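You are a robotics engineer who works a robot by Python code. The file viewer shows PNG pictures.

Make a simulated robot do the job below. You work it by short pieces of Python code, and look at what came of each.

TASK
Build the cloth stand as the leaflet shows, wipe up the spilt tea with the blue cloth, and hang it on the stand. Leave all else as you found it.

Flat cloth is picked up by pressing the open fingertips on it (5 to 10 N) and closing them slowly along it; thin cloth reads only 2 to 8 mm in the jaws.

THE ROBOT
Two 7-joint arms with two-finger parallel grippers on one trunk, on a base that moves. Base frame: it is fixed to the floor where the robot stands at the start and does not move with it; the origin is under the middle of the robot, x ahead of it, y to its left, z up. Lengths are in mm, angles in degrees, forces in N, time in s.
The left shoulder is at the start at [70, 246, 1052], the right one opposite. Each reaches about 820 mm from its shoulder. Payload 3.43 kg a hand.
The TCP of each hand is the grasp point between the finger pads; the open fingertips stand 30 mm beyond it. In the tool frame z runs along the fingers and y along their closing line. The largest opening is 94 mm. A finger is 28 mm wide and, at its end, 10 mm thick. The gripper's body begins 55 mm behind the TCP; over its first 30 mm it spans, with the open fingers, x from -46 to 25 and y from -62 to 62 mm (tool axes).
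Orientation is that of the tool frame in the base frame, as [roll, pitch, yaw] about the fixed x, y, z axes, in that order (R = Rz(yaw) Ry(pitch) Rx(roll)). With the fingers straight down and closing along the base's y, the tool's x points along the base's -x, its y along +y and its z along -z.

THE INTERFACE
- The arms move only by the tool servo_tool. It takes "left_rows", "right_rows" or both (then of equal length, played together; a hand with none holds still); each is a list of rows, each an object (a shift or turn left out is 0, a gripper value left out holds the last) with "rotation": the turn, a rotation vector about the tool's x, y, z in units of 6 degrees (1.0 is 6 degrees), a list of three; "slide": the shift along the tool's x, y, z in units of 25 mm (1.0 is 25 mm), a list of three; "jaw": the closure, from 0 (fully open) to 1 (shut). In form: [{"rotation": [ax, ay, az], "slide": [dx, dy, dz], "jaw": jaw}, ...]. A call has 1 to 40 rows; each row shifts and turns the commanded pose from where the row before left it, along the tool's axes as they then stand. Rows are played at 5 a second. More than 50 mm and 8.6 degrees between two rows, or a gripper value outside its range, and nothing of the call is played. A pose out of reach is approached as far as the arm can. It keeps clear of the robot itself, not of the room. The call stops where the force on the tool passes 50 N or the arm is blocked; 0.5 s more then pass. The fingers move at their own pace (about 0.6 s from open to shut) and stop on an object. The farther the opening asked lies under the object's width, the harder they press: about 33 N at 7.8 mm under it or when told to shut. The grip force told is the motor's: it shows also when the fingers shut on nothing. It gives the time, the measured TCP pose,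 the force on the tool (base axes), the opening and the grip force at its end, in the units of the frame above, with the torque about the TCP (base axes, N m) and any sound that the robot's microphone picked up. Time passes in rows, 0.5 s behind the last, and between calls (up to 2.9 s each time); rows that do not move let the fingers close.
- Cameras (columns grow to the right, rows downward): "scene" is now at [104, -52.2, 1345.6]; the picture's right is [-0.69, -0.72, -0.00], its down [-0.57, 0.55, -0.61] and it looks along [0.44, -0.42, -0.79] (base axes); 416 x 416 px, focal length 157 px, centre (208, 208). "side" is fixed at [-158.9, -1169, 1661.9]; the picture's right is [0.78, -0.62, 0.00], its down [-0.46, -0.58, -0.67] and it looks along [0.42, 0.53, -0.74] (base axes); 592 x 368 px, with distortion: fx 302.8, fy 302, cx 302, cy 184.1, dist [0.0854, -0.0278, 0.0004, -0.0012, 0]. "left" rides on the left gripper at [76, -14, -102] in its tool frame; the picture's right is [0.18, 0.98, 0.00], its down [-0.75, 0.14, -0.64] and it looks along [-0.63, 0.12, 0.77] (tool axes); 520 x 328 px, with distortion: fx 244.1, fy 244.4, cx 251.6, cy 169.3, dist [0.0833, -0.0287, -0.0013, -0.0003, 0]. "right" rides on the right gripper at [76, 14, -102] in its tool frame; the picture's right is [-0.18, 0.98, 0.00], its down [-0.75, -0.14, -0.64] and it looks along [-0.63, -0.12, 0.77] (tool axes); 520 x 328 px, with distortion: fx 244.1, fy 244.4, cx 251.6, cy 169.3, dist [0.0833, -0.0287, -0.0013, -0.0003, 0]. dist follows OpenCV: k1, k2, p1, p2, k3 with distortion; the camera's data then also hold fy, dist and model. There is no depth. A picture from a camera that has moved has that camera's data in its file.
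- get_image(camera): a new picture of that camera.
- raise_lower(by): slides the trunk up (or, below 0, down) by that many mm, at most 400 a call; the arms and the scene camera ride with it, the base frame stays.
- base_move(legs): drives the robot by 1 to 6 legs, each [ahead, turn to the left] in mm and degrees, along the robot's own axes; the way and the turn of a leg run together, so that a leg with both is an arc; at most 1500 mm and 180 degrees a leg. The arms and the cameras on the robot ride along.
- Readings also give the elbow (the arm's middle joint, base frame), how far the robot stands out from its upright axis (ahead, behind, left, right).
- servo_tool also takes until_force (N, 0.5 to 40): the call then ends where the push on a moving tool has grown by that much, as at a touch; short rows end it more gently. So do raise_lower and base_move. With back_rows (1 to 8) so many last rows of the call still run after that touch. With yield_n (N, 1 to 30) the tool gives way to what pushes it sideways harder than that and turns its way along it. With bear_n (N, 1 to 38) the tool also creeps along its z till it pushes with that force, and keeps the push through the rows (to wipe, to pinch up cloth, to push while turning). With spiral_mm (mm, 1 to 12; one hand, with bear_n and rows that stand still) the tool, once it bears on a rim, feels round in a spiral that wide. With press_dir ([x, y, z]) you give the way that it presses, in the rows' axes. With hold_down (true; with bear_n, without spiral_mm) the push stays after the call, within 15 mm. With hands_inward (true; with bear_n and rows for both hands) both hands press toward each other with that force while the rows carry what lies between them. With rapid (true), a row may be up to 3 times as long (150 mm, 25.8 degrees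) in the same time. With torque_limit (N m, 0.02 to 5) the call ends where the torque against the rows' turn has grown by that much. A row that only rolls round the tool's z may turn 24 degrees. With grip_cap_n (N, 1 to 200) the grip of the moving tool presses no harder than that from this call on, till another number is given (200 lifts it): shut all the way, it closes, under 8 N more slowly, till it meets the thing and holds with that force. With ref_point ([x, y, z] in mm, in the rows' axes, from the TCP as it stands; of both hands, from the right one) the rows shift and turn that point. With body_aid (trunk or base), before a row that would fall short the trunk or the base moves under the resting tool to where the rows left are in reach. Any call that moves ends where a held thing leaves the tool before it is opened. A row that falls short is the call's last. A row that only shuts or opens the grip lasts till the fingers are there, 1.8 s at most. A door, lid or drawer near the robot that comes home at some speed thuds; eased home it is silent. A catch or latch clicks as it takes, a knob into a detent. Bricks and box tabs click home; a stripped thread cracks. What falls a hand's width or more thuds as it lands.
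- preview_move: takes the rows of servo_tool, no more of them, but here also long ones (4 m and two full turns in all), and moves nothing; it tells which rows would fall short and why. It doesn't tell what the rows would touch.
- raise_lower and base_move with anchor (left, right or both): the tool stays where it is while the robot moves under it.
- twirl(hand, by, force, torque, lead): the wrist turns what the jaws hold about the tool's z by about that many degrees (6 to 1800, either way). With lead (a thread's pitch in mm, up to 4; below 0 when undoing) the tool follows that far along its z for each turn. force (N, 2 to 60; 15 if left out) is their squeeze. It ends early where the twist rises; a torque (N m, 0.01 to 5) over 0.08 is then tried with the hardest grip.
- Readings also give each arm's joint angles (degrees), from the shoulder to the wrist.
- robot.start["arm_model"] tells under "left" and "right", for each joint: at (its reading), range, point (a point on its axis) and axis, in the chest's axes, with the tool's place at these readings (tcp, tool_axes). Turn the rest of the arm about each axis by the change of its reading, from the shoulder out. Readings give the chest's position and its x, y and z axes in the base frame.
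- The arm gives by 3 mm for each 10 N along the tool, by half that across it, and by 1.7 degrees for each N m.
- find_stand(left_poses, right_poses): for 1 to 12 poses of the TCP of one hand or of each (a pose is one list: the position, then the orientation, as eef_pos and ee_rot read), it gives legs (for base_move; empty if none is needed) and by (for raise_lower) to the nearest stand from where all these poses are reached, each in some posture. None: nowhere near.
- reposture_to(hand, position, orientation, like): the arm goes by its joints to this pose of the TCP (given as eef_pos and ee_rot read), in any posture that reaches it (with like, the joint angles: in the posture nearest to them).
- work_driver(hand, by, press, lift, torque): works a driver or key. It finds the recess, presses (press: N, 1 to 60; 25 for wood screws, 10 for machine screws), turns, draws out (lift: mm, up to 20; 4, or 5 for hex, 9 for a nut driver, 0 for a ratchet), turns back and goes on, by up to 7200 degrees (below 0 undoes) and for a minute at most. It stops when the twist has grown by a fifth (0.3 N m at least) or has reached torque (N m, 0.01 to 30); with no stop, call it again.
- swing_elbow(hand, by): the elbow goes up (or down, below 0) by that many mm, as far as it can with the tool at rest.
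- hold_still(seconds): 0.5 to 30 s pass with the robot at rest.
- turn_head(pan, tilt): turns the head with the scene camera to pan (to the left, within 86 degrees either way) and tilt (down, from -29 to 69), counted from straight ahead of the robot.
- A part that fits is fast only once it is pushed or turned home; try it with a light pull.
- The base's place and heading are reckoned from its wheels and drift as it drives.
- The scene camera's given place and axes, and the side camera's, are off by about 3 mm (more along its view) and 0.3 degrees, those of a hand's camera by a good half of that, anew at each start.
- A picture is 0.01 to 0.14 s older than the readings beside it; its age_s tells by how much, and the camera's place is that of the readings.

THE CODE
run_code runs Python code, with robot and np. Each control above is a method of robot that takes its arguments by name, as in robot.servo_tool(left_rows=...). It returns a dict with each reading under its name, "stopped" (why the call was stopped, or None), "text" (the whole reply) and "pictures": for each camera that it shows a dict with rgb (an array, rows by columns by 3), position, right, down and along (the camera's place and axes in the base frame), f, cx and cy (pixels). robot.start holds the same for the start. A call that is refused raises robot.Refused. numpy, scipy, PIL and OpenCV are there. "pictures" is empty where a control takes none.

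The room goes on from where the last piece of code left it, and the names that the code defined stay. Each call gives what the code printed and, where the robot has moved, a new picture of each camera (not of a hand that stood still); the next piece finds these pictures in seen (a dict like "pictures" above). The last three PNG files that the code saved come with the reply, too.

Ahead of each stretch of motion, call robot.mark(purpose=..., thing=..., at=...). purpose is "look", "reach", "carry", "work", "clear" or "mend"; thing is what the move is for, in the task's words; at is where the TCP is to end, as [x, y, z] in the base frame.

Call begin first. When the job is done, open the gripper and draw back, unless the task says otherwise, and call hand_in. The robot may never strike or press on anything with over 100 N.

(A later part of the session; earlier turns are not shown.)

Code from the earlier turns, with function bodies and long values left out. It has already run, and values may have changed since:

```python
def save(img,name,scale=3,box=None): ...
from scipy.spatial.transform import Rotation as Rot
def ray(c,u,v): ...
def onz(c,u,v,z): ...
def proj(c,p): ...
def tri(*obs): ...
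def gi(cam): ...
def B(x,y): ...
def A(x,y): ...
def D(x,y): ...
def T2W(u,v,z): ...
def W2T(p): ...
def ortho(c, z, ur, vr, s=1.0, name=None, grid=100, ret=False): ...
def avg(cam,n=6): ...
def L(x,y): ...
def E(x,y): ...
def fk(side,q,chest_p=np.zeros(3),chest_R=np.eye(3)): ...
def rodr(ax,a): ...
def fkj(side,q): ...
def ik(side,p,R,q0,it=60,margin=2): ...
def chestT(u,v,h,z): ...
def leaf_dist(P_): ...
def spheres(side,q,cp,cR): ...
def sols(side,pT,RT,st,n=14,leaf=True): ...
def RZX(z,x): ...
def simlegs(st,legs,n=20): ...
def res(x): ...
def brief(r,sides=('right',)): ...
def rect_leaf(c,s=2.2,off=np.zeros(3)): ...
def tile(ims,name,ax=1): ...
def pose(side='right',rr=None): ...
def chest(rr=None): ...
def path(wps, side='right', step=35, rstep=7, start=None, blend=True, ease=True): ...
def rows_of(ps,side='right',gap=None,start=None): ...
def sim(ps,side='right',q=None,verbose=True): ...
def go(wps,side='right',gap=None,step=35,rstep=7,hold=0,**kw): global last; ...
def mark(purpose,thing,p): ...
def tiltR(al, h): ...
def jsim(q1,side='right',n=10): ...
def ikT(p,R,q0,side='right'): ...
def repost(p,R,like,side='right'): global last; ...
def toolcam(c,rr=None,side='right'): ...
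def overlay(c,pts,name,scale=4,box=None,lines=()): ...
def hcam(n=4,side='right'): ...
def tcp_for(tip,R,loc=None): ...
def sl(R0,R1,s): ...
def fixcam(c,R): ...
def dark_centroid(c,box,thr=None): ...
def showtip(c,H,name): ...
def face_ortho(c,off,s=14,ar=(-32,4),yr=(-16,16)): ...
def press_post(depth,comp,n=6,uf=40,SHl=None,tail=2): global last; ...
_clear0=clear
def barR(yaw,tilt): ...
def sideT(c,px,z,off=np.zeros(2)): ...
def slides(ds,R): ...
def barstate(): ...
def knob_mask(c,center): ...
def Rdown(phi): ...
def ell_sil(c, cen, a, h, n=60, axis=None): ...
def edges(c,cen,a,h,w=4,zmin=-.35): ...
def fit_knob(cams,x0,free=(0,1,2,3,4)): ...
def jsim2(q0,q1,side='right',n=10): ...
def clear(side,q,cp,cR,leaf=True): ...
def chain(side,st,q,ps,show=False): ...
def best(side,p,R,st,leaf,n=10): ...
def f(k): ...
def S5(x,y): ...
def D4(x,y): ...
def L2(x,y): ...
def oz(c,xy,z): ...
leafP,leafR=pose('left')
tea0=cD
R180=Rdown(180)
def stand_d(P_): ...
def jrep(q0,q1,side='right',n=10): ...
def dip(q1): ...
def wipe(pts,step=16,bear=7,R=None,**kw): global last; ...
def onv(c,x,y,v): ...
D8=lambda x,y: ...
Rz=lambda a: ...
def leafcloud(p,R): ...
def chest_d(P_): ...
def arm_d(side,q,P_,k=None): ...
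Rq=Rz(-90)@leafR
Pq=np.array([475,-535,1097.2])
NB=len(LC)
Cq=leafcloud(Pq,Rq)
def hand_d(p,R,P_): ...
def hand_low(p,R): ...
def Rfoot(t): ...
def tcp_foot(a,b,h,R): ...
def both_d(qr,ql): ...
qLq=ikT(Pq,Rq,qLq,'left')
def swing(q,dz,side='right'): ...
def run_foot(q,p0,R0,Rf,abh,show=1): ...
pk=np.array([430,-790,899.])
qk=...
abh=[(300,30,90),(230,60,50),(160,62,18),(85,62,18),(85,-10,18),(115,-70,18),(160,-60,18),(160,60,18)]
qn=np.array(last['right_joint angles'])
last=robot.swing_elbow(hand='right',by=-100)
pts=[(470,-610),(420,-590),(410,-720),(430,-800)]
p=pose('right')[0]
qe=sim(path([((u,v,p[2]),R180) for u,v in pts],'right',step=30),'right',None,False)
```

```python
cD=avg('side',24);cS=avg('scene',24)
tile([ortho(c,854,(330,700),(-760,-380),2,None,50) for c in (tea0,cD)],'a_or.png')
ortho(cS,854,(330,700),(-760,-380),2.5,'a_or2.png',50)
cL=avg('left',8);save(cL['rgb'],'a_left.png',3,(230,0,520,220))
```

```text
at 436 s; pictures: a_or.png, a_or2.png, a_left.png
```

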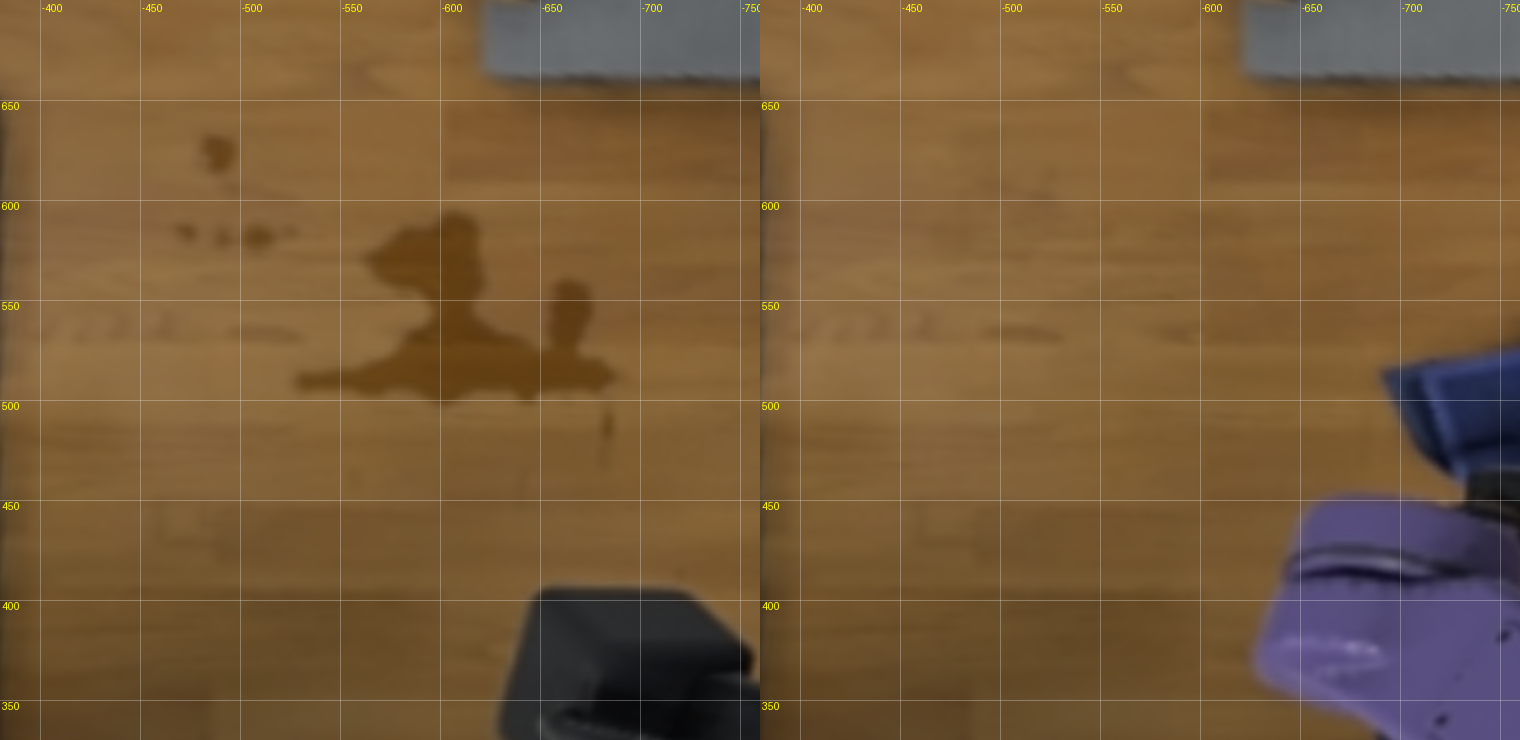

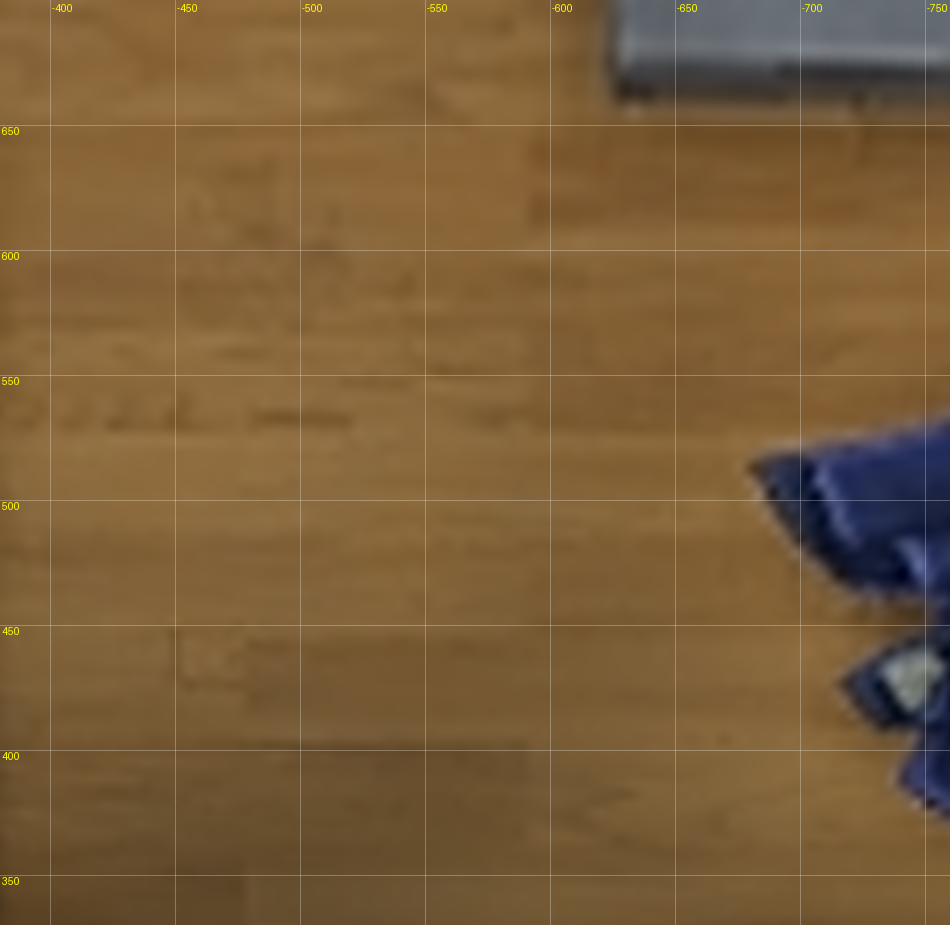

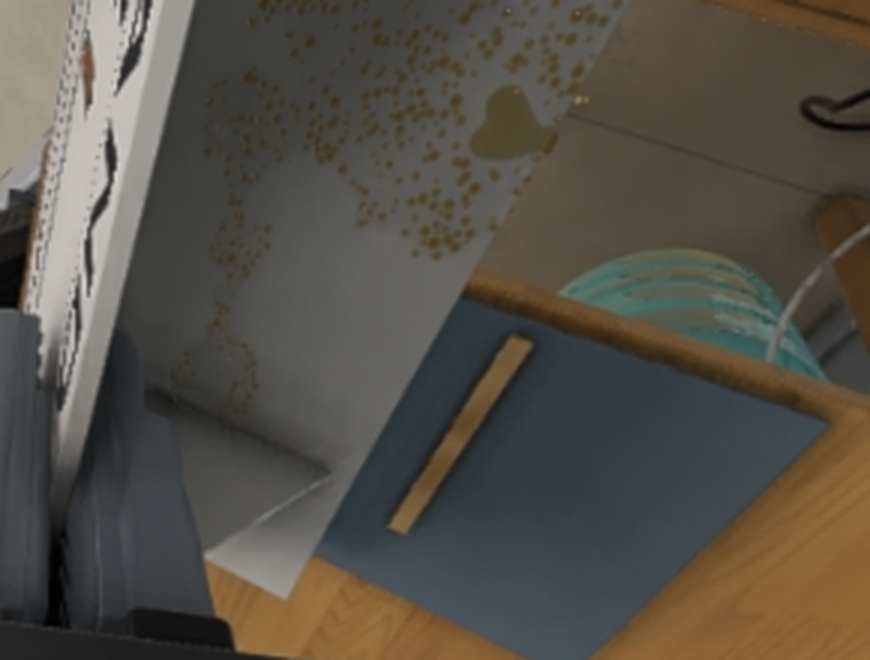

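```python
cL=avg('left',24);save(cL['rgb'],'a_left.png',9,(380,0,500,100))
for x,y in [(230+580/3,100/3),(230+622/3,50/3)]: print(oz(cL,(x,y),0))
save(cS['rgb'],'a_scene.png',5,(0,200,220,380))
```

```text
[ 535.2 -187.9    0. ]
[ 547.9 -132.1    0. ]
at 436 s; pictures: a_left.png, a_scene.png
```

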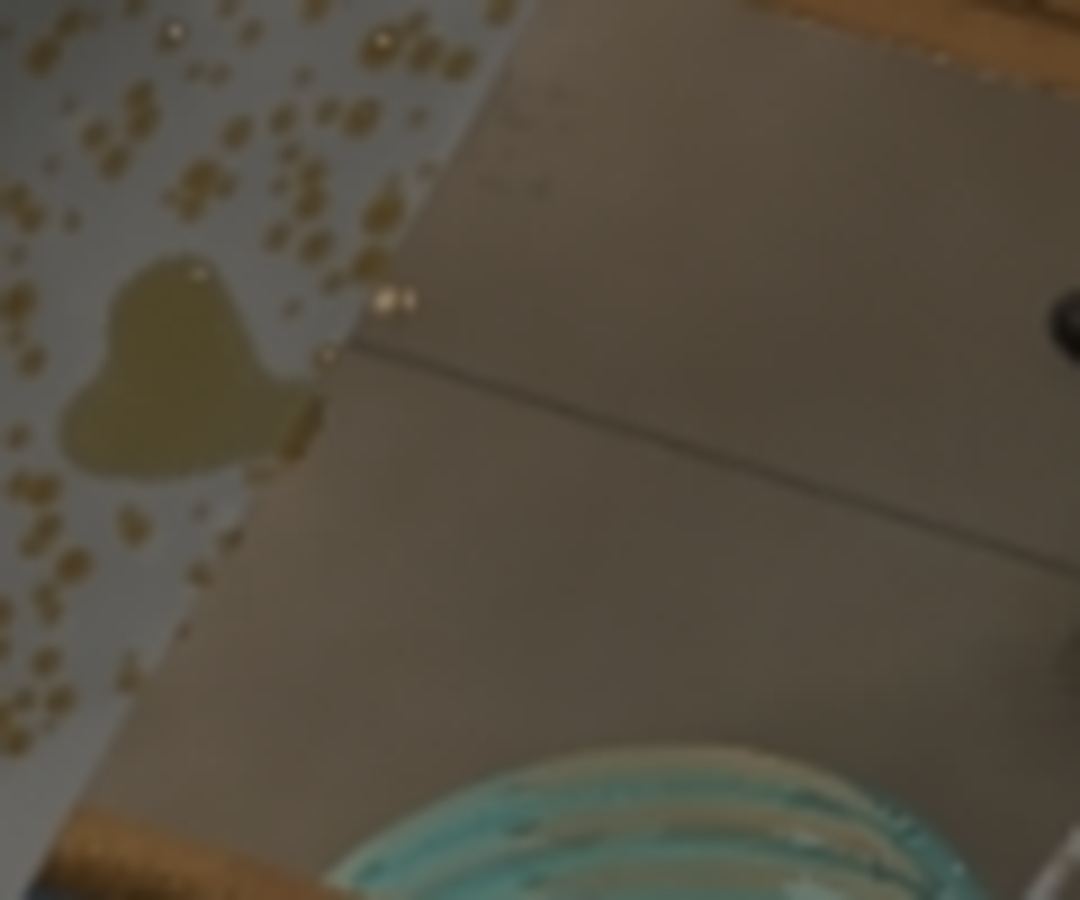

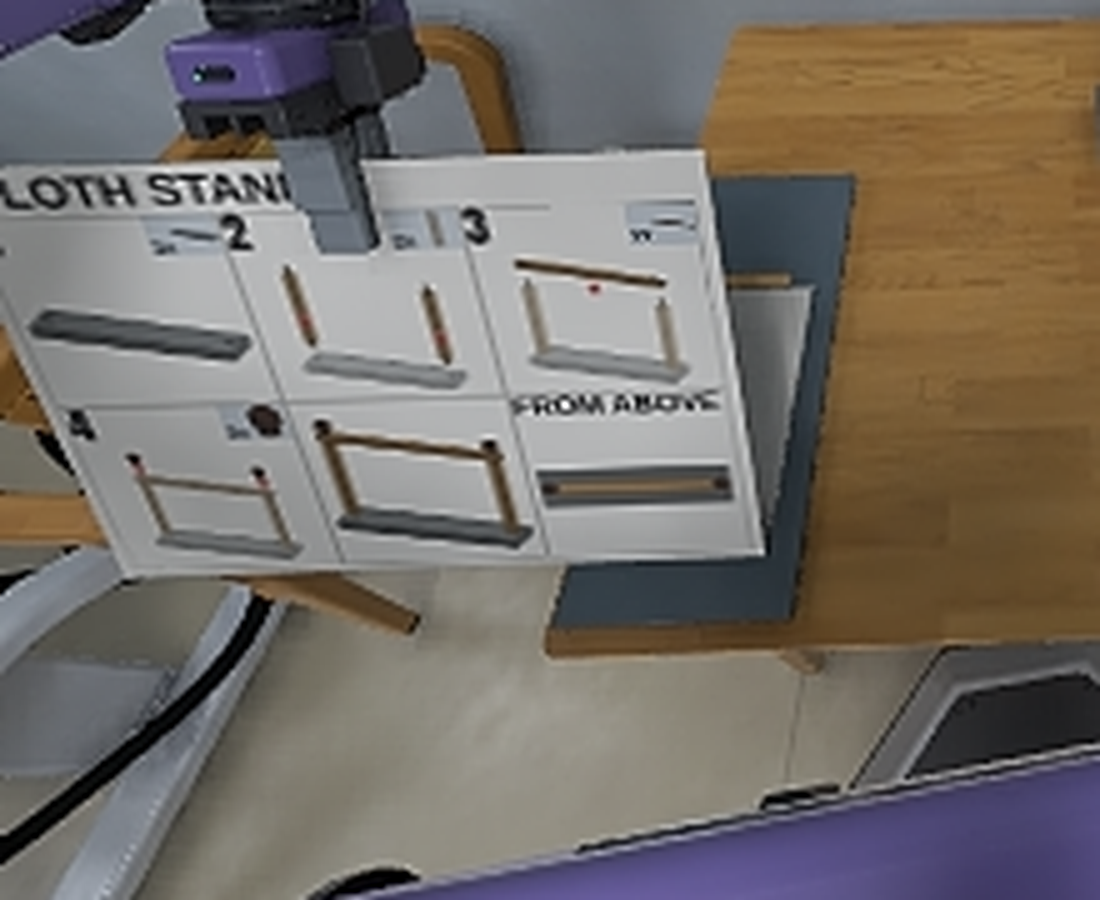

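```python
Rt=Rot.from_euler('y',-1.5,degrees=True).as_matrix()@leafR
wpsL=[((458,-200,1160),Rz(-7)@Rt),((475,-400,1160),Rz(-55)@Rt),(Pq+[0,0,35],Rz(-90)@Rt),(Pq+[0,0,8],Rq)]
ps=path(wpsL,'left',step=28,rstep=5.5)
q=np.array(last['left_joint angles']);cp,cR=chest();o=[]
for p,R in ps:
    q=ik('left',cR.T@(p-cp),cR.T@R,q);C=leafcloud(p,R)[::3]
    o.append((round(chest_d(C)),round(arm_d('right',np.array(last['right_joint angles']),C)),round(C[:,2].min()),round(C[:,1].max())))
print(o)
mark('carry','leaflet',Pq)
go(wpsL,'left',step=28,rstep=5.5)
last=robot.servo_tool(left_rows=slides([(0,0,-3)]*5,pose('left')[1]),until_force=2.5);brief(last,('left',))
```

```text
[(199, 353, 917, 39), (189, 333, 914, 24), (174, 316, 913, 10), (160, 300, 913, -6), (146, 286, 913, -24), (134, 275, 913, -44), (122, 266, 913, -66), (112, 259, 913, -90), (103, 253, 913, -116), (94, 250, 913, -145), (87, 240, 912, -175), (82, 230, 909, -206), (77, 222, 905, -239), (73, 215, 900, -273), (71, 209, 896, -309), (69, 203, 892, -345), (67, 200, 886, -381), (67, 197, 874, -398), (67, 195, 862, -395)]
t 441.3 stopped None
left T [ 478.88 -536.18 1106.1 ] rot [-149.7, 0.1, -32.8] F(T) [ 1.17  0.76 -2.8 ] tq(T) [-0.16  0.03 -0.03] gap 7.2 gf 32.6
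  q [106.4, -2.8, 78.5, 87.9, -23.8, -139.5, -45.4] elbow [ 399.5  -310.39 1326.8 ]
   left joints allow a turn about the tool's z of: [140.0, -120.0] | chest position: [-236.1, -502.9, 1251.1] | stops so far: 1
   clearance 113
t 443.0 stopped stopped in row 5 (left hand): the force on the tool changed by as much as was asked; the commanded pose now lies on the row's line, as far along as the tool got
left T [ 477.11 -536.38 1095.  ] rot [-149.8, -0.1, -32.9] F(T) [ 0.81  0.41 -2.8 ] tq(T) [-0.16  0.02 -0.02] gap 7.2 gf 32.6
  q [105.2, -2.7, 78.0, 88.3, -25.8, -138.4, -45.7] elbow [ 401.53 -312.05 1319.8 ]
   left joints allow a turn about the tool's z of: [140.0, -130.0] | chest position: [-235.1, -502.0, 1250.9] | stops so far: 1 | stopped in row 5 (left hand): the force on the tool changed by as much as was asked; the commanded pose now lies on the row's line, as far along as the tool got
at 443 s; pictures: scene, left, side
```

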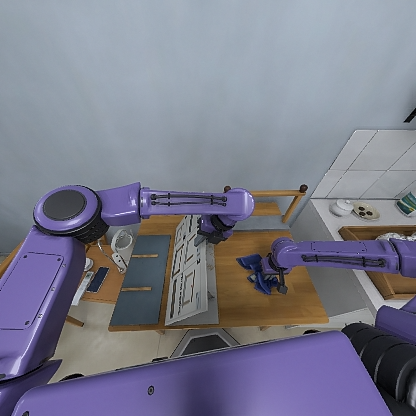

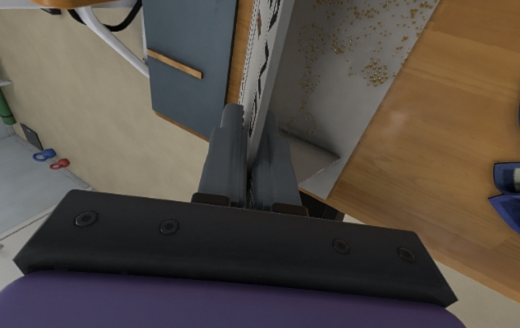

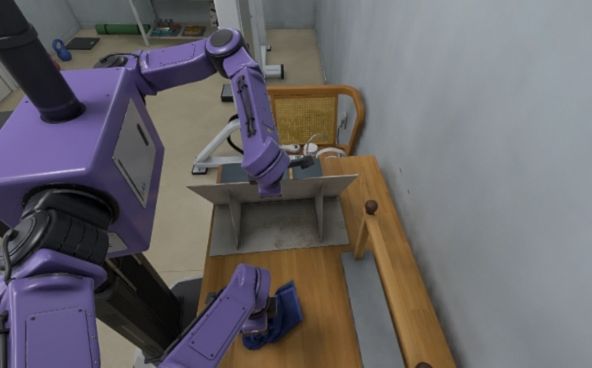

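```python
cD=avg('side',24);cS=avg('scene',16);cL=avg('left',12)
ortho(cD,855,(240,720),(-660,-360),2.4,'a_or.png',50)
save(cS['rgb'],'a_scene.png',6,(40,210,240,380))
save(cL['rgb'],'a_left.png',3,(120,0,520,240))
```

```text
at 443 s; pictures: a_or.png, a_scene.png, a_left.png
```

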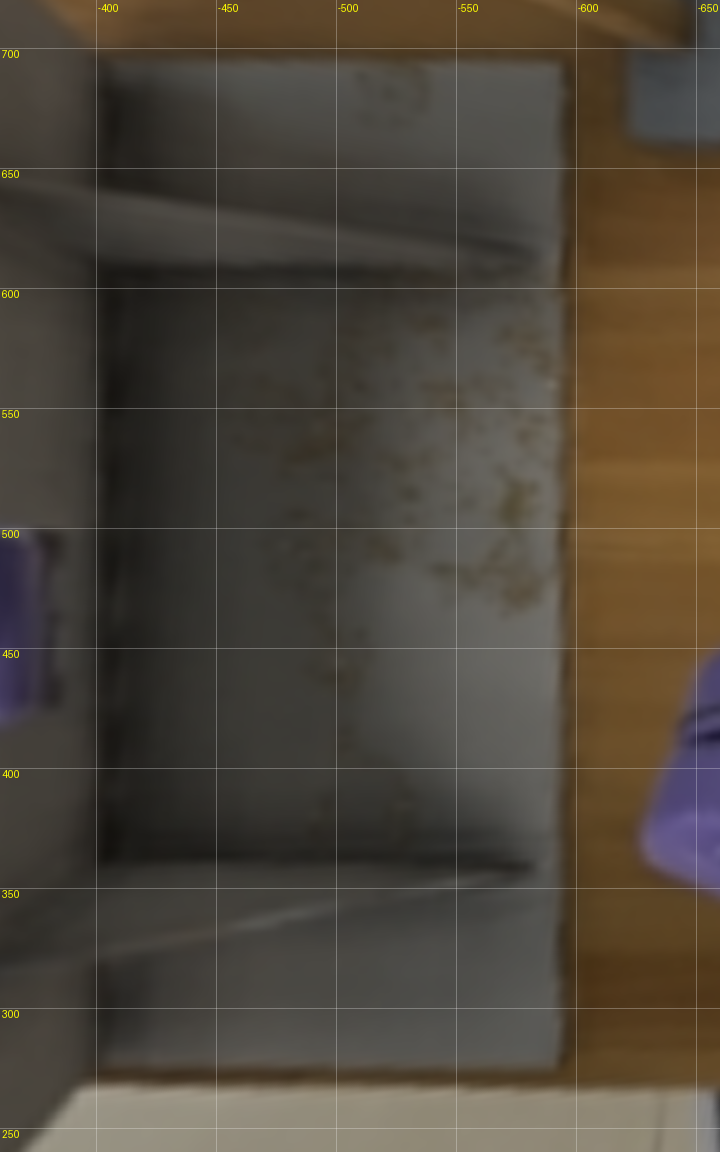

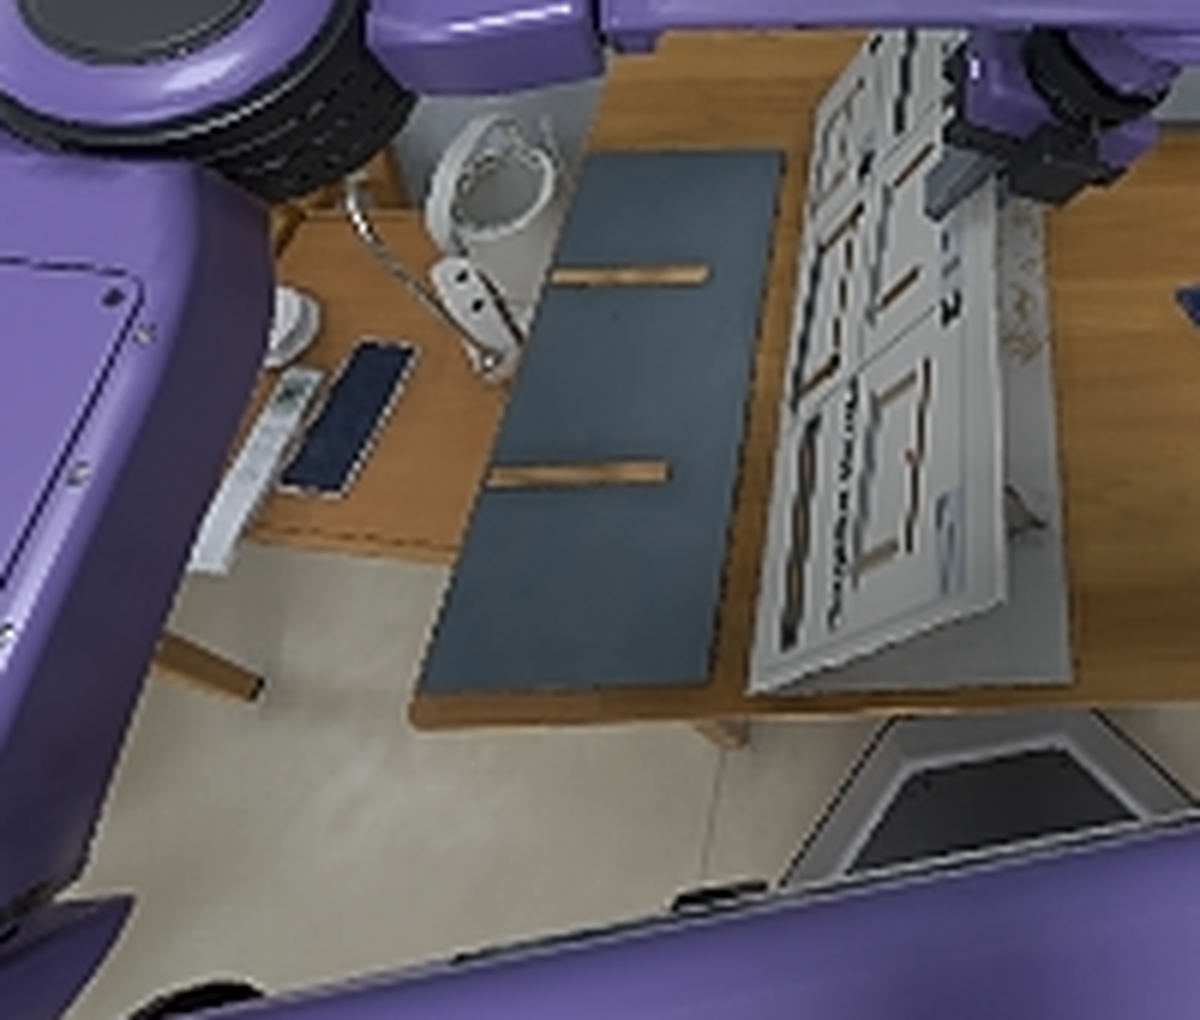

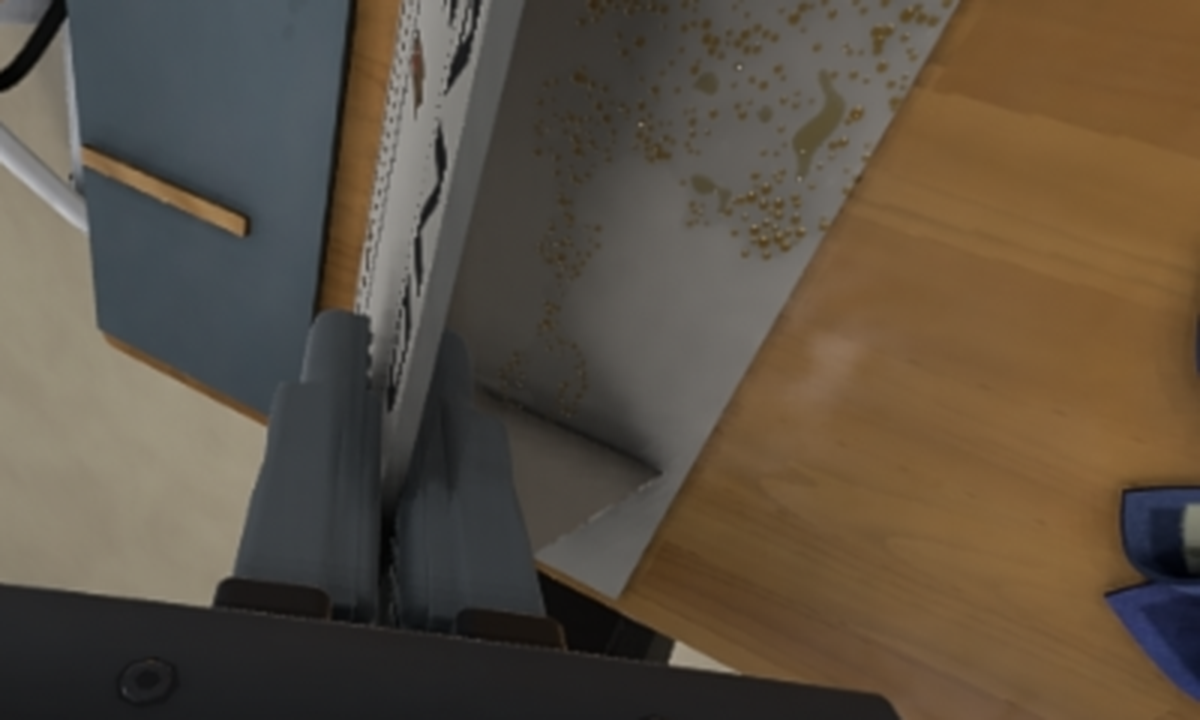

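```python
L3=lambda x,y:(120+x/3-.5,y/3-.5)
print('rib foot',oz(cL,L3(662,473),855),'corner',oz(cL,L3(618,598),855),'edge',oz(cL,L3(955,5),855),'mat corner',oz(cL,L3(98,330),857.5),'speck',oz(cL,L3(290,32),857.5))
S6=lambda x,y:(40+x/6-.5,210+y/6-.5)
print('scene: corner',oz(cS,S6(1073,682),855),'rib',oz(cS,S6(1047,523),855),'fold',oz(cS,S6(746,692),855),'specks',oz(cS,S6(615,317),857.5),oz(cS,S6(712,322),857.5),'mat',oz(cS,S6(708,682),857.5))
print(pose('left'),pose('right'))
```

```text
rib foot [ 361.  -576.6  855. ] corner [ 277.7 -587.2  855. ] edge [ 551.6 -586.3  855. ] mat corner [ 279.3 -195.8  857.5] speck [ 489.4 -338.1  857.5]
scene: corner [ 273.8 -586.3  855. ] rib [ 359.  -575.5  855. ] fold [ 274.8 -391.5  855. ] specks [ 506.8 -257.2  857.5] [ 500.7 -331.1  857.5] mat [ 280.1 -368.7  857.5]
(array([ 477.11, -536.38, 1095.  ]), array([[ 1.  ,  0.  ,  0.  ],
       [ 0.  , -0.86,  0.5 ],
       [ 0.  , -0.5 , -0.86]])) (array([ 428.77, -800.88,  898.9 ]), array([[-1., -0., -0.],
       [-0.,  1., -0.],
       [ 0.,  0., -1.]]))
at 443 s; pictures: none, as the robot has not moved
```

```python
Pq=np.array([486,-536.4,1097.2]);Cq=leafcloud(Pq,Rq);qLq=np.array(last['left_joint angles']);Rf=Rfoot(45)
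def chk(ps,q=None,every=1):
    cp,cR=chest();q=np.array(last['right_joint angles'] if q is None else q)
    for i,(p,R) in enumerate(ps):
        q=ik('right',cR.T@(p-cp),cR.T@R,q)
        if q is None: print('no ik',i);return
        if i%every==0 or i==len(ps)-1:
            S=spheres('right',q,cp,cR)
            print(p.round(),q.round(),'board',round(hand_d(p,R,Cq[:NB])),'ribs',round(hand_d(p,R,Cq[NB:])),'arm',round(arm_d('right',q,Cq,21)),'stand',round((stand_d(S[:,:3])-S[:,3]).min()),'L',round(both_d(q,qLq)),'low',round(hand_low(p,R)))
    return q
w1=[(np.array([470,-790,1005.]),Rfoot(22)),(tcp_foot(225,35,115,Rf),Rf),(tcp_foot(160,45,38,Rf),Rf)]
ps=path(w1,'right',step=28,rstep=6);q=chk(ps,every=2)
w2=[(tcp_foot(a,b,16,Rf),Rf) for a,b in [(150,55),(88,58),(88,-15),(115,-72),(160,-65),(165,20),(165,60)]]
ps2=path(w2,'right',step=30,start=w1[-1],blend=False);chk(ps2,q)
print(robot.preview_move(right_rows=rows_of(ps+ps2,'right'))['text'])
```

```text
[ 434. -800.  911.] [121.  78.  26. 134. -89. -70.  82.] board 211 ribs 193 arm 200 stand 196 L 115 low 109
[ 453. -794.  961.] [130.  90.  29. 133. -74. -77.  70.] board 214 ribs 216 arm 230 stand 184 L 113 low 147
[ 472. -780. 1000.] [134.  92.  32. 131. -62. -76.  62.] board 202 ribs 219 arm 229 stand 173 L 113 low 172
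[ 489. -733.  999.] [131.  79.  31. 127. -56. -57.  54.] board 166 ribs 185 arm 195 stand 154 L 83 low 161
[ 507. -683.  994.] [120.  68.  37. 123. -48. -41.  43.] board 128 ribs 135 arm 158 stand 132 L 58 low 145
[ 521. -637.  981.] [109.  61.  45. 118. -40. -32.  33.] board 99 ribs 93 arm 128 stand 111 L 50 low 122
[ 527. -602.  943.] [100.  52.  48. 112. -40. -24.  30.] board 88 ribs 71 arm 113 stand 102 L 62 low 84
[ 531. -576.  913.] [ 94.  45.  50. 107. -40. -20.  28.] board 81 ribs 46 arm 84 stand 102 L 59 low 54
[ 536. -571.  901.] [ 91.  44.  51. 105. -40. -20.  27.] board 82 ribs 37 arm 74 stand 99 L 65 low 42
[ 542. -550.  891.] [ 89.  39.  53. 101. -39. -19.  28.] board 69 ribs 24 arm 53 stand 88 L 63 low 32
[ 543. -521.  891.] [ 90.  34.  52.  99. -39. -17.  30.] board 44 ribs 23 arm 35 stand 83 L 51 low 32
[ 532. -504.  891.] [ 91.  30.  50.  99. -40. -13.  32.] board 29 ribs 34 arm 39 stand 94 L 41 low 32
[ 504. -504.  891.] [ 95.  29.  45. 105. -43.  -6.  33.] board 29 ribs 42 arm 56 stand 122 L 30 low 32
[ 476. -504.  891.] [ 98.  27.  40. 111. -44.   1.  34.] board 29 ribs 14 arm 56 stand 151 L 25 low 32
[ 450. -514.  891.] [101.  26.  36. 116. -45.   7.  33.] board 38 ribs 1 arm 51 stand 176 L 29 low 32
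[ 425. -526.  891.] [103.  25.  32. 121. -46.  13.  30.] board 48 ribs 13 arm 35 stand 201 L 40 low 32
[ 416. -547.  891.] [104.  29.  30. 124. -48.  13.  29.] board 66 ribs 31 arm 42 stand 209 L 53 low 32
[ 421. -574.  891.] [104.  37.  29. 125. -52.   8.  29.] board 90 ribs 42 arm 66 stand 211 L 67 low 32
[ 447. -578.  891.] [101.  42.  35. 120. -53.  -0.  31.] board 93 ribs 63 arm 85 stand 186 L 64 low 32
[ 476. -579.  891.] [ 96.  45.  42. 116. -51.  -9.  32.] board 94 ribs 66 arm 106 stand 159 L 64 low 32
[ 504. -581.  891.] [ 91.  47.  49. 110. -48. -16.  30.] board 96 ribs 68 arm 101 stand 132 L 69 low 32
[ 532. -581.  891.] [ 88.  46.  54. 104. -44. -22.  29.] board 96 ribs 45 arm 82 stand 106 L 77 low 32
[ 546. -581.  891.] [ 86.  46.  57. 102. -42. -24.  27.] board 96 ribs 36 arm 75 stand 93 L 82 low 32
every row is in reach
at 443 s; pictures: scene, side
```

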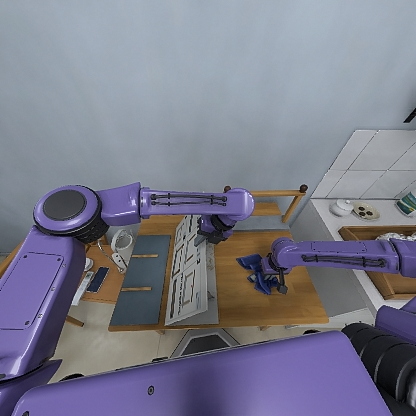

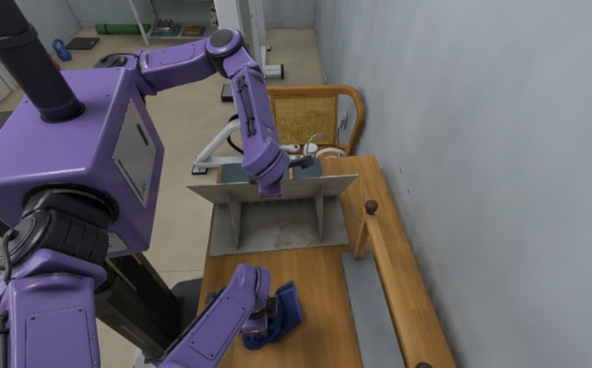

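```python
mark('work','spilt tea on the leaflet foot',tcp_foot(160,45,20,Rf))
go(w1,'right',gap=0,step=28,rstep=6);brief(last,('left',))
print(both_d(np.array(last['right_joint angles']),np.array(last['left_joint angles'])))
```

```text
t 446.9 stopped None
right T [ 529.89 -577.46  912.4 ] rot [135.1, 0.0, 147.3] F(T) [-0.2  -0.61  0.6 ] tq(T) [-0.11  0.04  0.01] gap 8.3 gf 25.1
  q [94.5, 45.1, 49.6, 107.3, -40.1, -20.2, 27.9] elbow [ 411.75 -951.32 1247.5 ]
   right joints allow a turn about the tool's z of: [230.0, -230.0] | chest position: [-234.9, -502.3, 1251.2] | stops so far: 1
   clearance 36
t 446.9 stopped None
left T [ 477.66 -536.5  1095.2 ] rot [-149.8, -0.1, -32.9] F(T) [-0.03 -0.14 -2.  ] tq(T) [-0.2  -0.12 -0.04] gap 7.2 gf 33.3
  q [105.2, -2.7, 78.0, 88.3, -25.8, -138.4, -45.7] elbow [ 401.17 -307.64 1319.1 ]
   right joints allow a turn about the tool's z of: [230.0, -230.0] | chest position: [-234.9, -502.3, 1251.2] | stops so far: 1
58.53836834536611
at 447 s; pictures: scene, right, side
```

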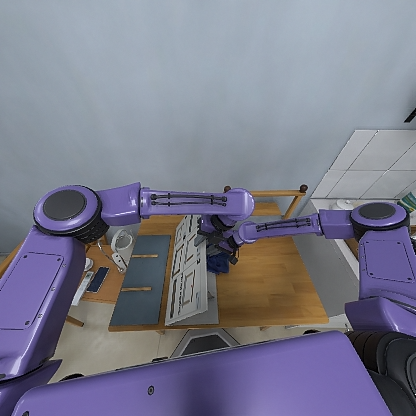

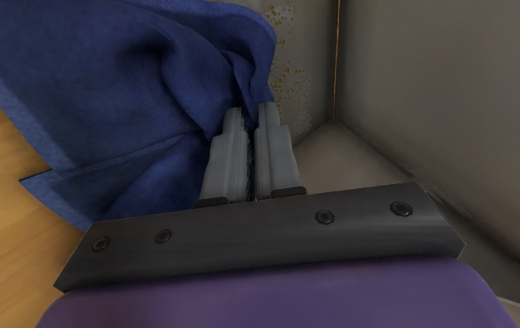

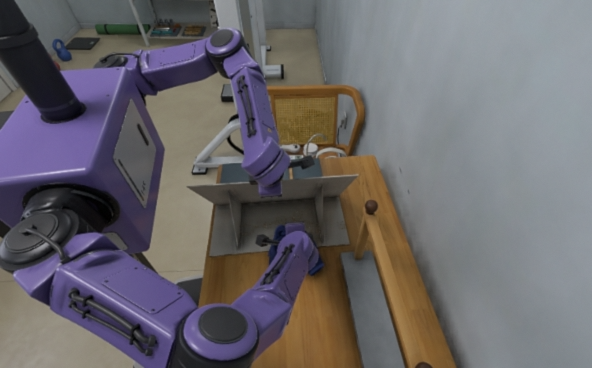

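```python
last=robot.servo_tool(right_rows=slides([(0,0,-5)]*6,pose('right')[1]),until_force=3);brief(last,('right','left'))
p,R=pose('right');hh=(p+30*R[:,2])[2]-854;print('tip height',hh)
def wipef(ab,step=12,bear=4):
    global last
    p,R=pose('right');hh=(p+30*R[:,2])[2]-854
    ps=path([(tcp_foot(a,b,hh,Rf),Rf) for a,b in ab],'right',step=step)
    print(len(ps),'min clear',round(min(hand_d(pp,RR,Cq) for pp,RR in ps)))
    last=robot.servo_tool(right_rows=rows_of(ps,'right',gap=0),bear_n=bear,press_dir=(Rf.T@np.array([0,0,-1.])).tolist());brief(last,('right','left'))
    p,R=pose('right');t=p+30*R[:,2];print('tip a,b,h',round(-395-t[1]),round(t[0]-Pq[0]),round(t[2]-854),'L',round(both_d(np.array(last['right_joint angles']),np.array(last['left_joint angles']))))
```

```text
t 448.4 stopped stopped in row 5 (right hand): the force on the tool changed by as much as was asked; the commanded pose now lies on the row's line, as far along as the tool got
right T [ 531.   -575.67  901.3 ] rot [135.0, 0.0, 147.4] F(T) [0.45 0.41 1.4 ] tq(T) [-0.08  0.03 -0.01] gap 8.3 gf 24.2
  q [92.2, 44.5, 50.5, 105.6, -39.7, -19.8, 26.1] elbow [ 414.69 -949.41 1241.6 ]
left T [ 477.44 -536.53 1095.  ] rot [-149.8, -0.1, -32.9] F(T) [-0.14 -0.33 -3.1 ] tq(T) [-0.15 -0.08  0.03] gap 7.2 gf 33.3
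  q [105.2, -2.7, 78.0, 88.3, -25.8, -138.4, -45.7] elbow [ 403.46 -308.77 1320.7 ]
   right joints allow a turn about the tool's z of: [230.0, -220.0] | chest position: [-235.0, -502.3, 1251.2] | stops so far: 1 | stopped in row 5 (right hand): the force on the tool changed by as much as was asked; the commanded pose now lies on the row's line, as far along as the tool got
tip height 26.086796564403585
at 448 s; pictures: scene, right, side
```

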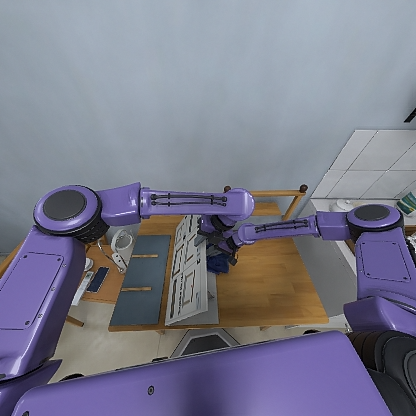

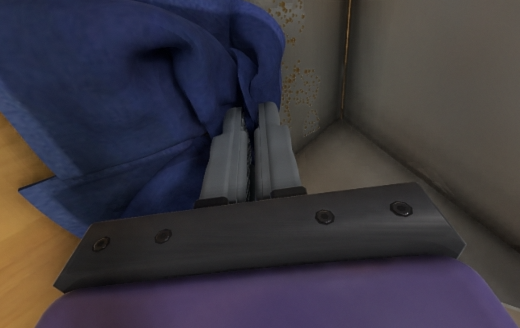

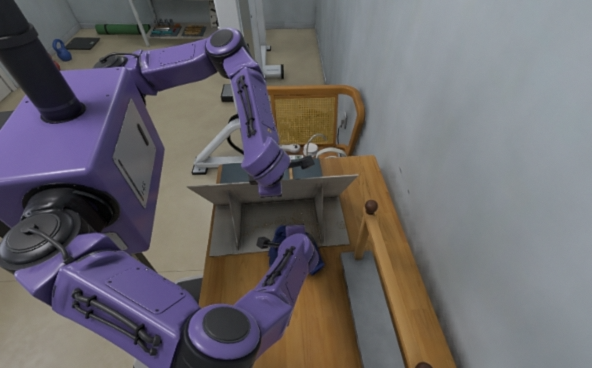

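```python
mark('work','spilt tea on the leaflet foot',tcp_foot(86,8,22,Rf))
wipef([(150,62),(82,66),(84,8)])
cL=avg('left',8);save(cL['rgb'],'a_left.png',3,(230,0,520,220))
```

```text
14 min clear 15
t 451.6 stopped None
right T [ 495.17 -501.04  896.7 ] rot [134.6, 0.2, 146.8] F(T) [ 0.52 -0.26  2.4 ] tq(T) [-0.04 -0.06 -0.03] gap 8.3 gf 24.0
  q [97.2, 27.6, 43.2, 107.4, -39.2, -3.0, 30.3] elbow [ 450.95 -875.07 1262.1 ]
left T [ 477.38 -536.44 1095.  ] rot [-149.8, -0.1, -32.9] F(T) [-0.13  0.75 -3.2 ] tq(T) [-0.13 -0.08  0.02] gap 7.2 gf 33.8
  q [105.1, -2.7, 78.0, 88.4, -25.9, -138.4, -45.7] elbow [ 403.46 -308.77 1320.7 ]
   right joints allow a turn about the tool's z of: [250.0, -240.0] | chest position: [-235.0, -502.2, 1251.2] | stops so far: 1
tip a,b,h 85 9 22 L 21
at 452 s; pictures: scene, right, side, a_left.png
```

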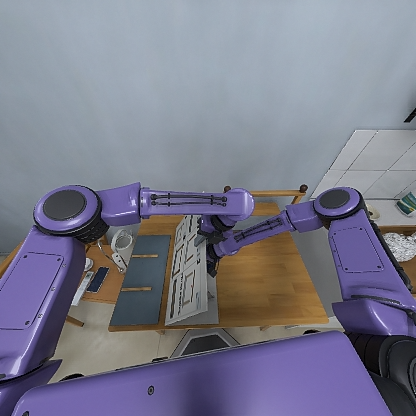

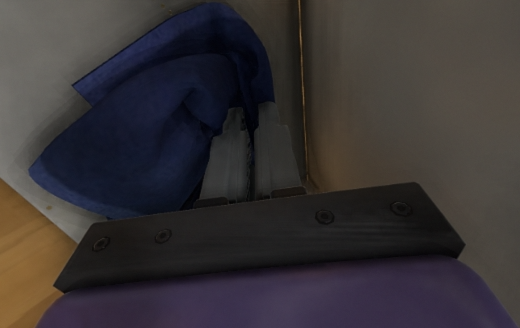

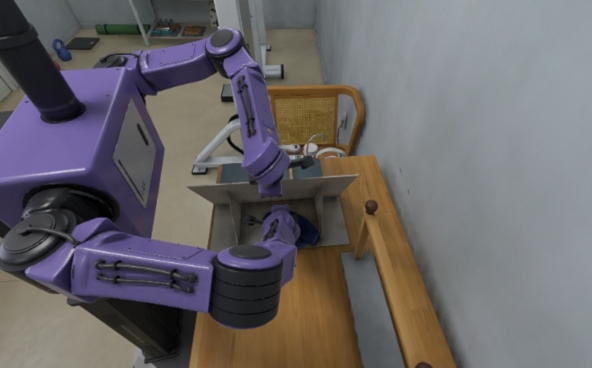

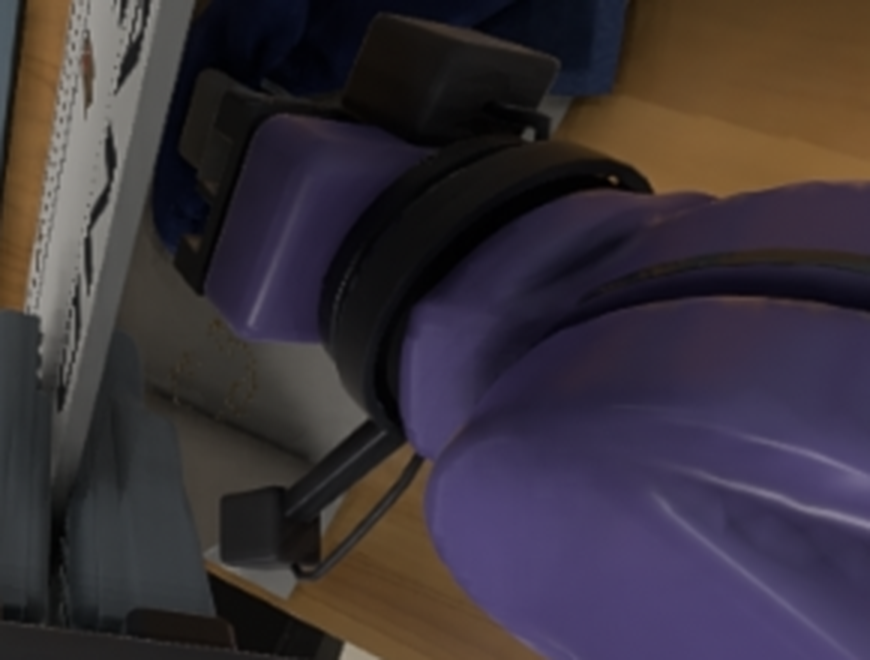

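```python
ab=[(128,0),(126,-82),(165,-72),(168,62)]
p,R=pose('right');ps=path([(tcp_foot(a,b,22,Rf),Rf) for a,b in ab],'right',step=13);chk(ps,every=3)
mn=min(hand_d(pp,RR,Cq) for pp,RR in ps);print(mn)
if mn>10:
    mark('work','spilt tea on the leaflet foot',tcp_foot(168,62,22,Rf))
    wipef(ab,step=13)
    cL=avg('left',8);save(cL['rgb'],'a_left.png',3,(230,0,520,220))
    cR_=avg('right',8);save(cR_['rgb'],'a_right.png',2.5,(0,0,520,240))
```

```text
[ 494. -507.  897.] [ 97.  29.  43. 108. -40.  -3.  30.] board 29 ribs 32 arm 56 stand 133 L 24 low 37
[ 483. -541.  897.] [ 98.  36.  41. 113. -41.  -4.  28.] board 58 ribs 36 arm 84 stand 144 L 36 low 38
[ 449. -543.  897.] [102.  33.  35. 119. -43.   4.  27.] board 60 ribs 31 arm 65 stand 179 L 38 low 38
[ 412. -543.  897.] [105.  29.  30. 125. -43.  13.  24.] board 60 ribs 27 arm 38 stand 212 L 48 low 38
[ 412. -571.  897.] [105.  36.  28. 127. -46.  10.  23.] board 84 ribs 34 arm 60 stand 218 L 64 low 38
[ 442. -582.  897.] [103.  42.  33. 122. -47.   0.  26.] board 93 ribs 65 arm 85 stand 192 L 63 low 38
[ 479. -583.  897.] [ 98.  45.  41. 116. -45.  -9.  26.] board 94 ribs 71 arm 112 stand 155 L 62 low 38
[ 517. -584.  897.] [ 93.  46.  48. 109. -41. -17.  25.] board 95 ribs 60 arm 96 stand 119 L 69 low 38
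[ 548. -584.  897.] [ 90.  45.  53. 102. -37. -23.  23.] board 96 ribs 39 arm 77 stand 89 L 81 low 38
21.90747489204507
25 min clear 22
t 457.8 stopped None
right T [ 546.04 -584.14  894.5 ] rot [135.0, -0.6, 147.0] F(T) [-3.89 -0.26  4.4 ] tq(T) [0.01 0.15 0.09] gap 8.2 gf 24.7
  q [90.8, 44.2, 51.3, 101.8, -33.6, -22.8, 21.4] elbow [ 414.   -949.27 1238.7 ]
left T [ 477.44 -536.53 1095.  ] rot [-149.8, -0.1, -32.9] F(T) [ 1.92  0.17 -3.8 ] tq(T) [-0.16 -0.03  0.01] gap 7.2 gf 32.7
  q [105.1, -2.8, 78.0, 88.2, -25.8, -138.4, -45.7] elbow [ 403.46 -308.77 1320.7 ]
   right joints allow a turn about the tool's z of: [220.0, -220.0] | chest position: [-235.4, -502.1, 1251.2] | stops so far: 1
tip a,b,h 168 60 19 L 81
at 458 s; pictures: scene, right, side, a_left.png, a_right.png
```

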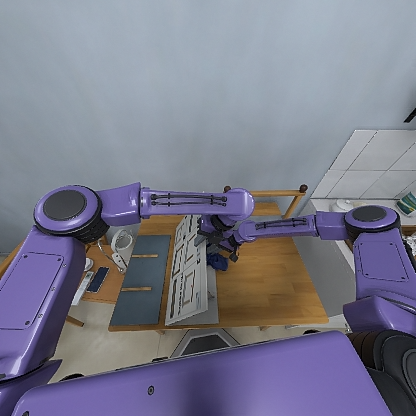

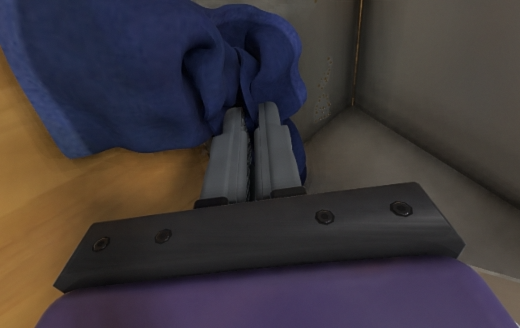

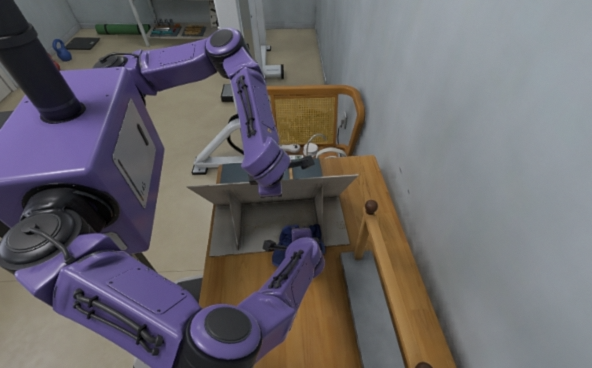

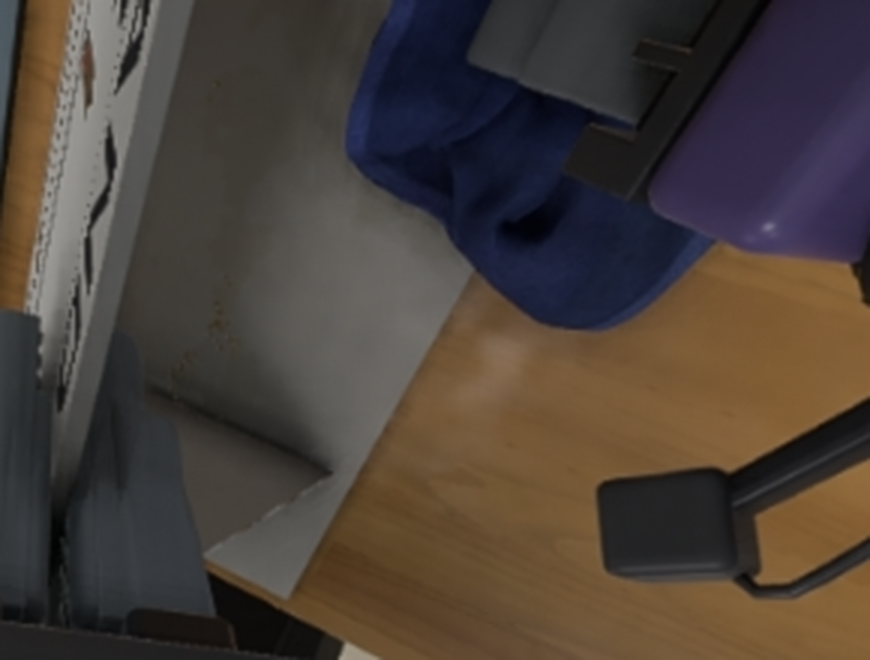

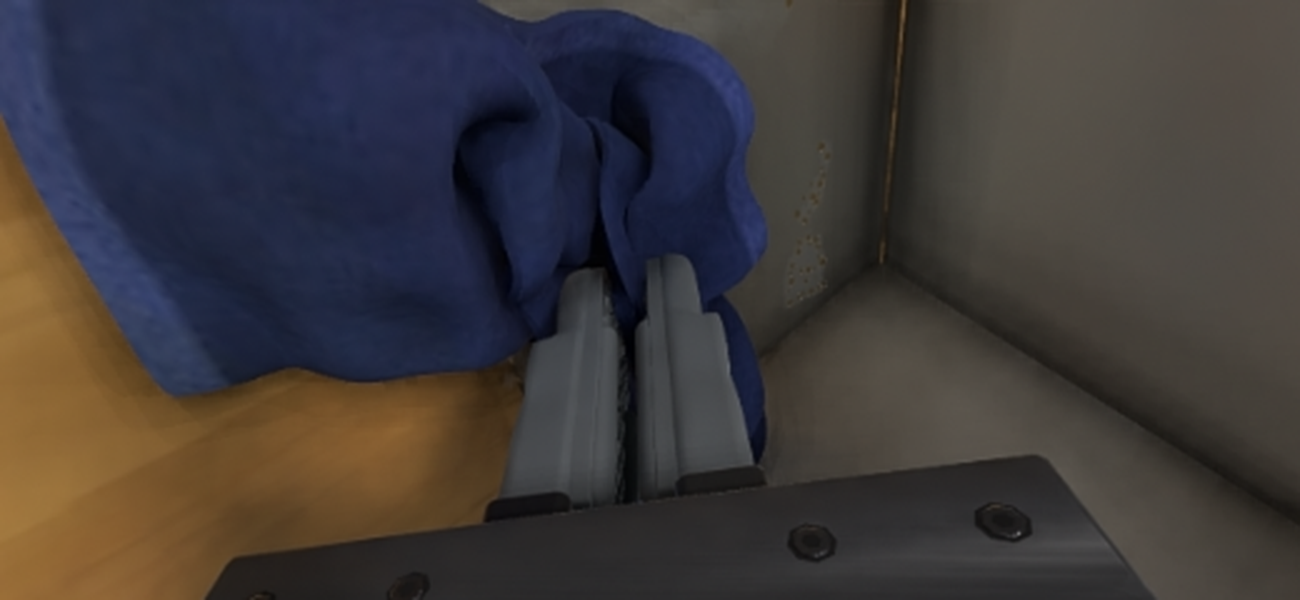

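```python
mark('work','spilt tea on the leaflet foot',tcp_foot(200,30,20,Rf))
wipef([(80,66),(80,30),(200,30)],step=15)
cL=avg('left',8);save(cL['rgb'],'a_left.png',3,(230,0,520,220))
cR_=avg('right',8);save(cR_['rgb'],'a_right.png',2.5,(0,0,520,240))
```

```text
18 min clear 15
t 461.9 stopped None
right T [ 517.61 -616.56  894.6 ] rot [135.1, 0.3, 146.9] F(T) [-0.13  0.39  1.1 ] tq(T) [-0.03 -0.01  0.04] gap 8.3 gf 25.1
  q [95.0, 50.5, 45.1, 109.4, -34.7, -19.3, 17.0] elbow [ 393.65 -975.59 1248.5 ]
left T [ 477.35 -536.58 1095.1 ] rot [-149.8, -0.1, -32.8] F(T) [ 0.3  -0.28 -3.3 ] tq(T) [-0.14 -0.08  0.  ] gap 7.2 gf 33.0
  q [105.2, -2.8, 78.0, 88.3, -25.8, -138.4, -45.7] elbow [ 400.03 -312.31 1322.4 ]
   right joints allow a turn about the tool's z of: [230.0, -220.0] | chest position: [-235.2, -502.4, 1251.2] | stops so far: 1
tip a,b,h 200 32 19 L 92
at 462 s; pictures: scene, right, side, a_left.png, a_right.png
```

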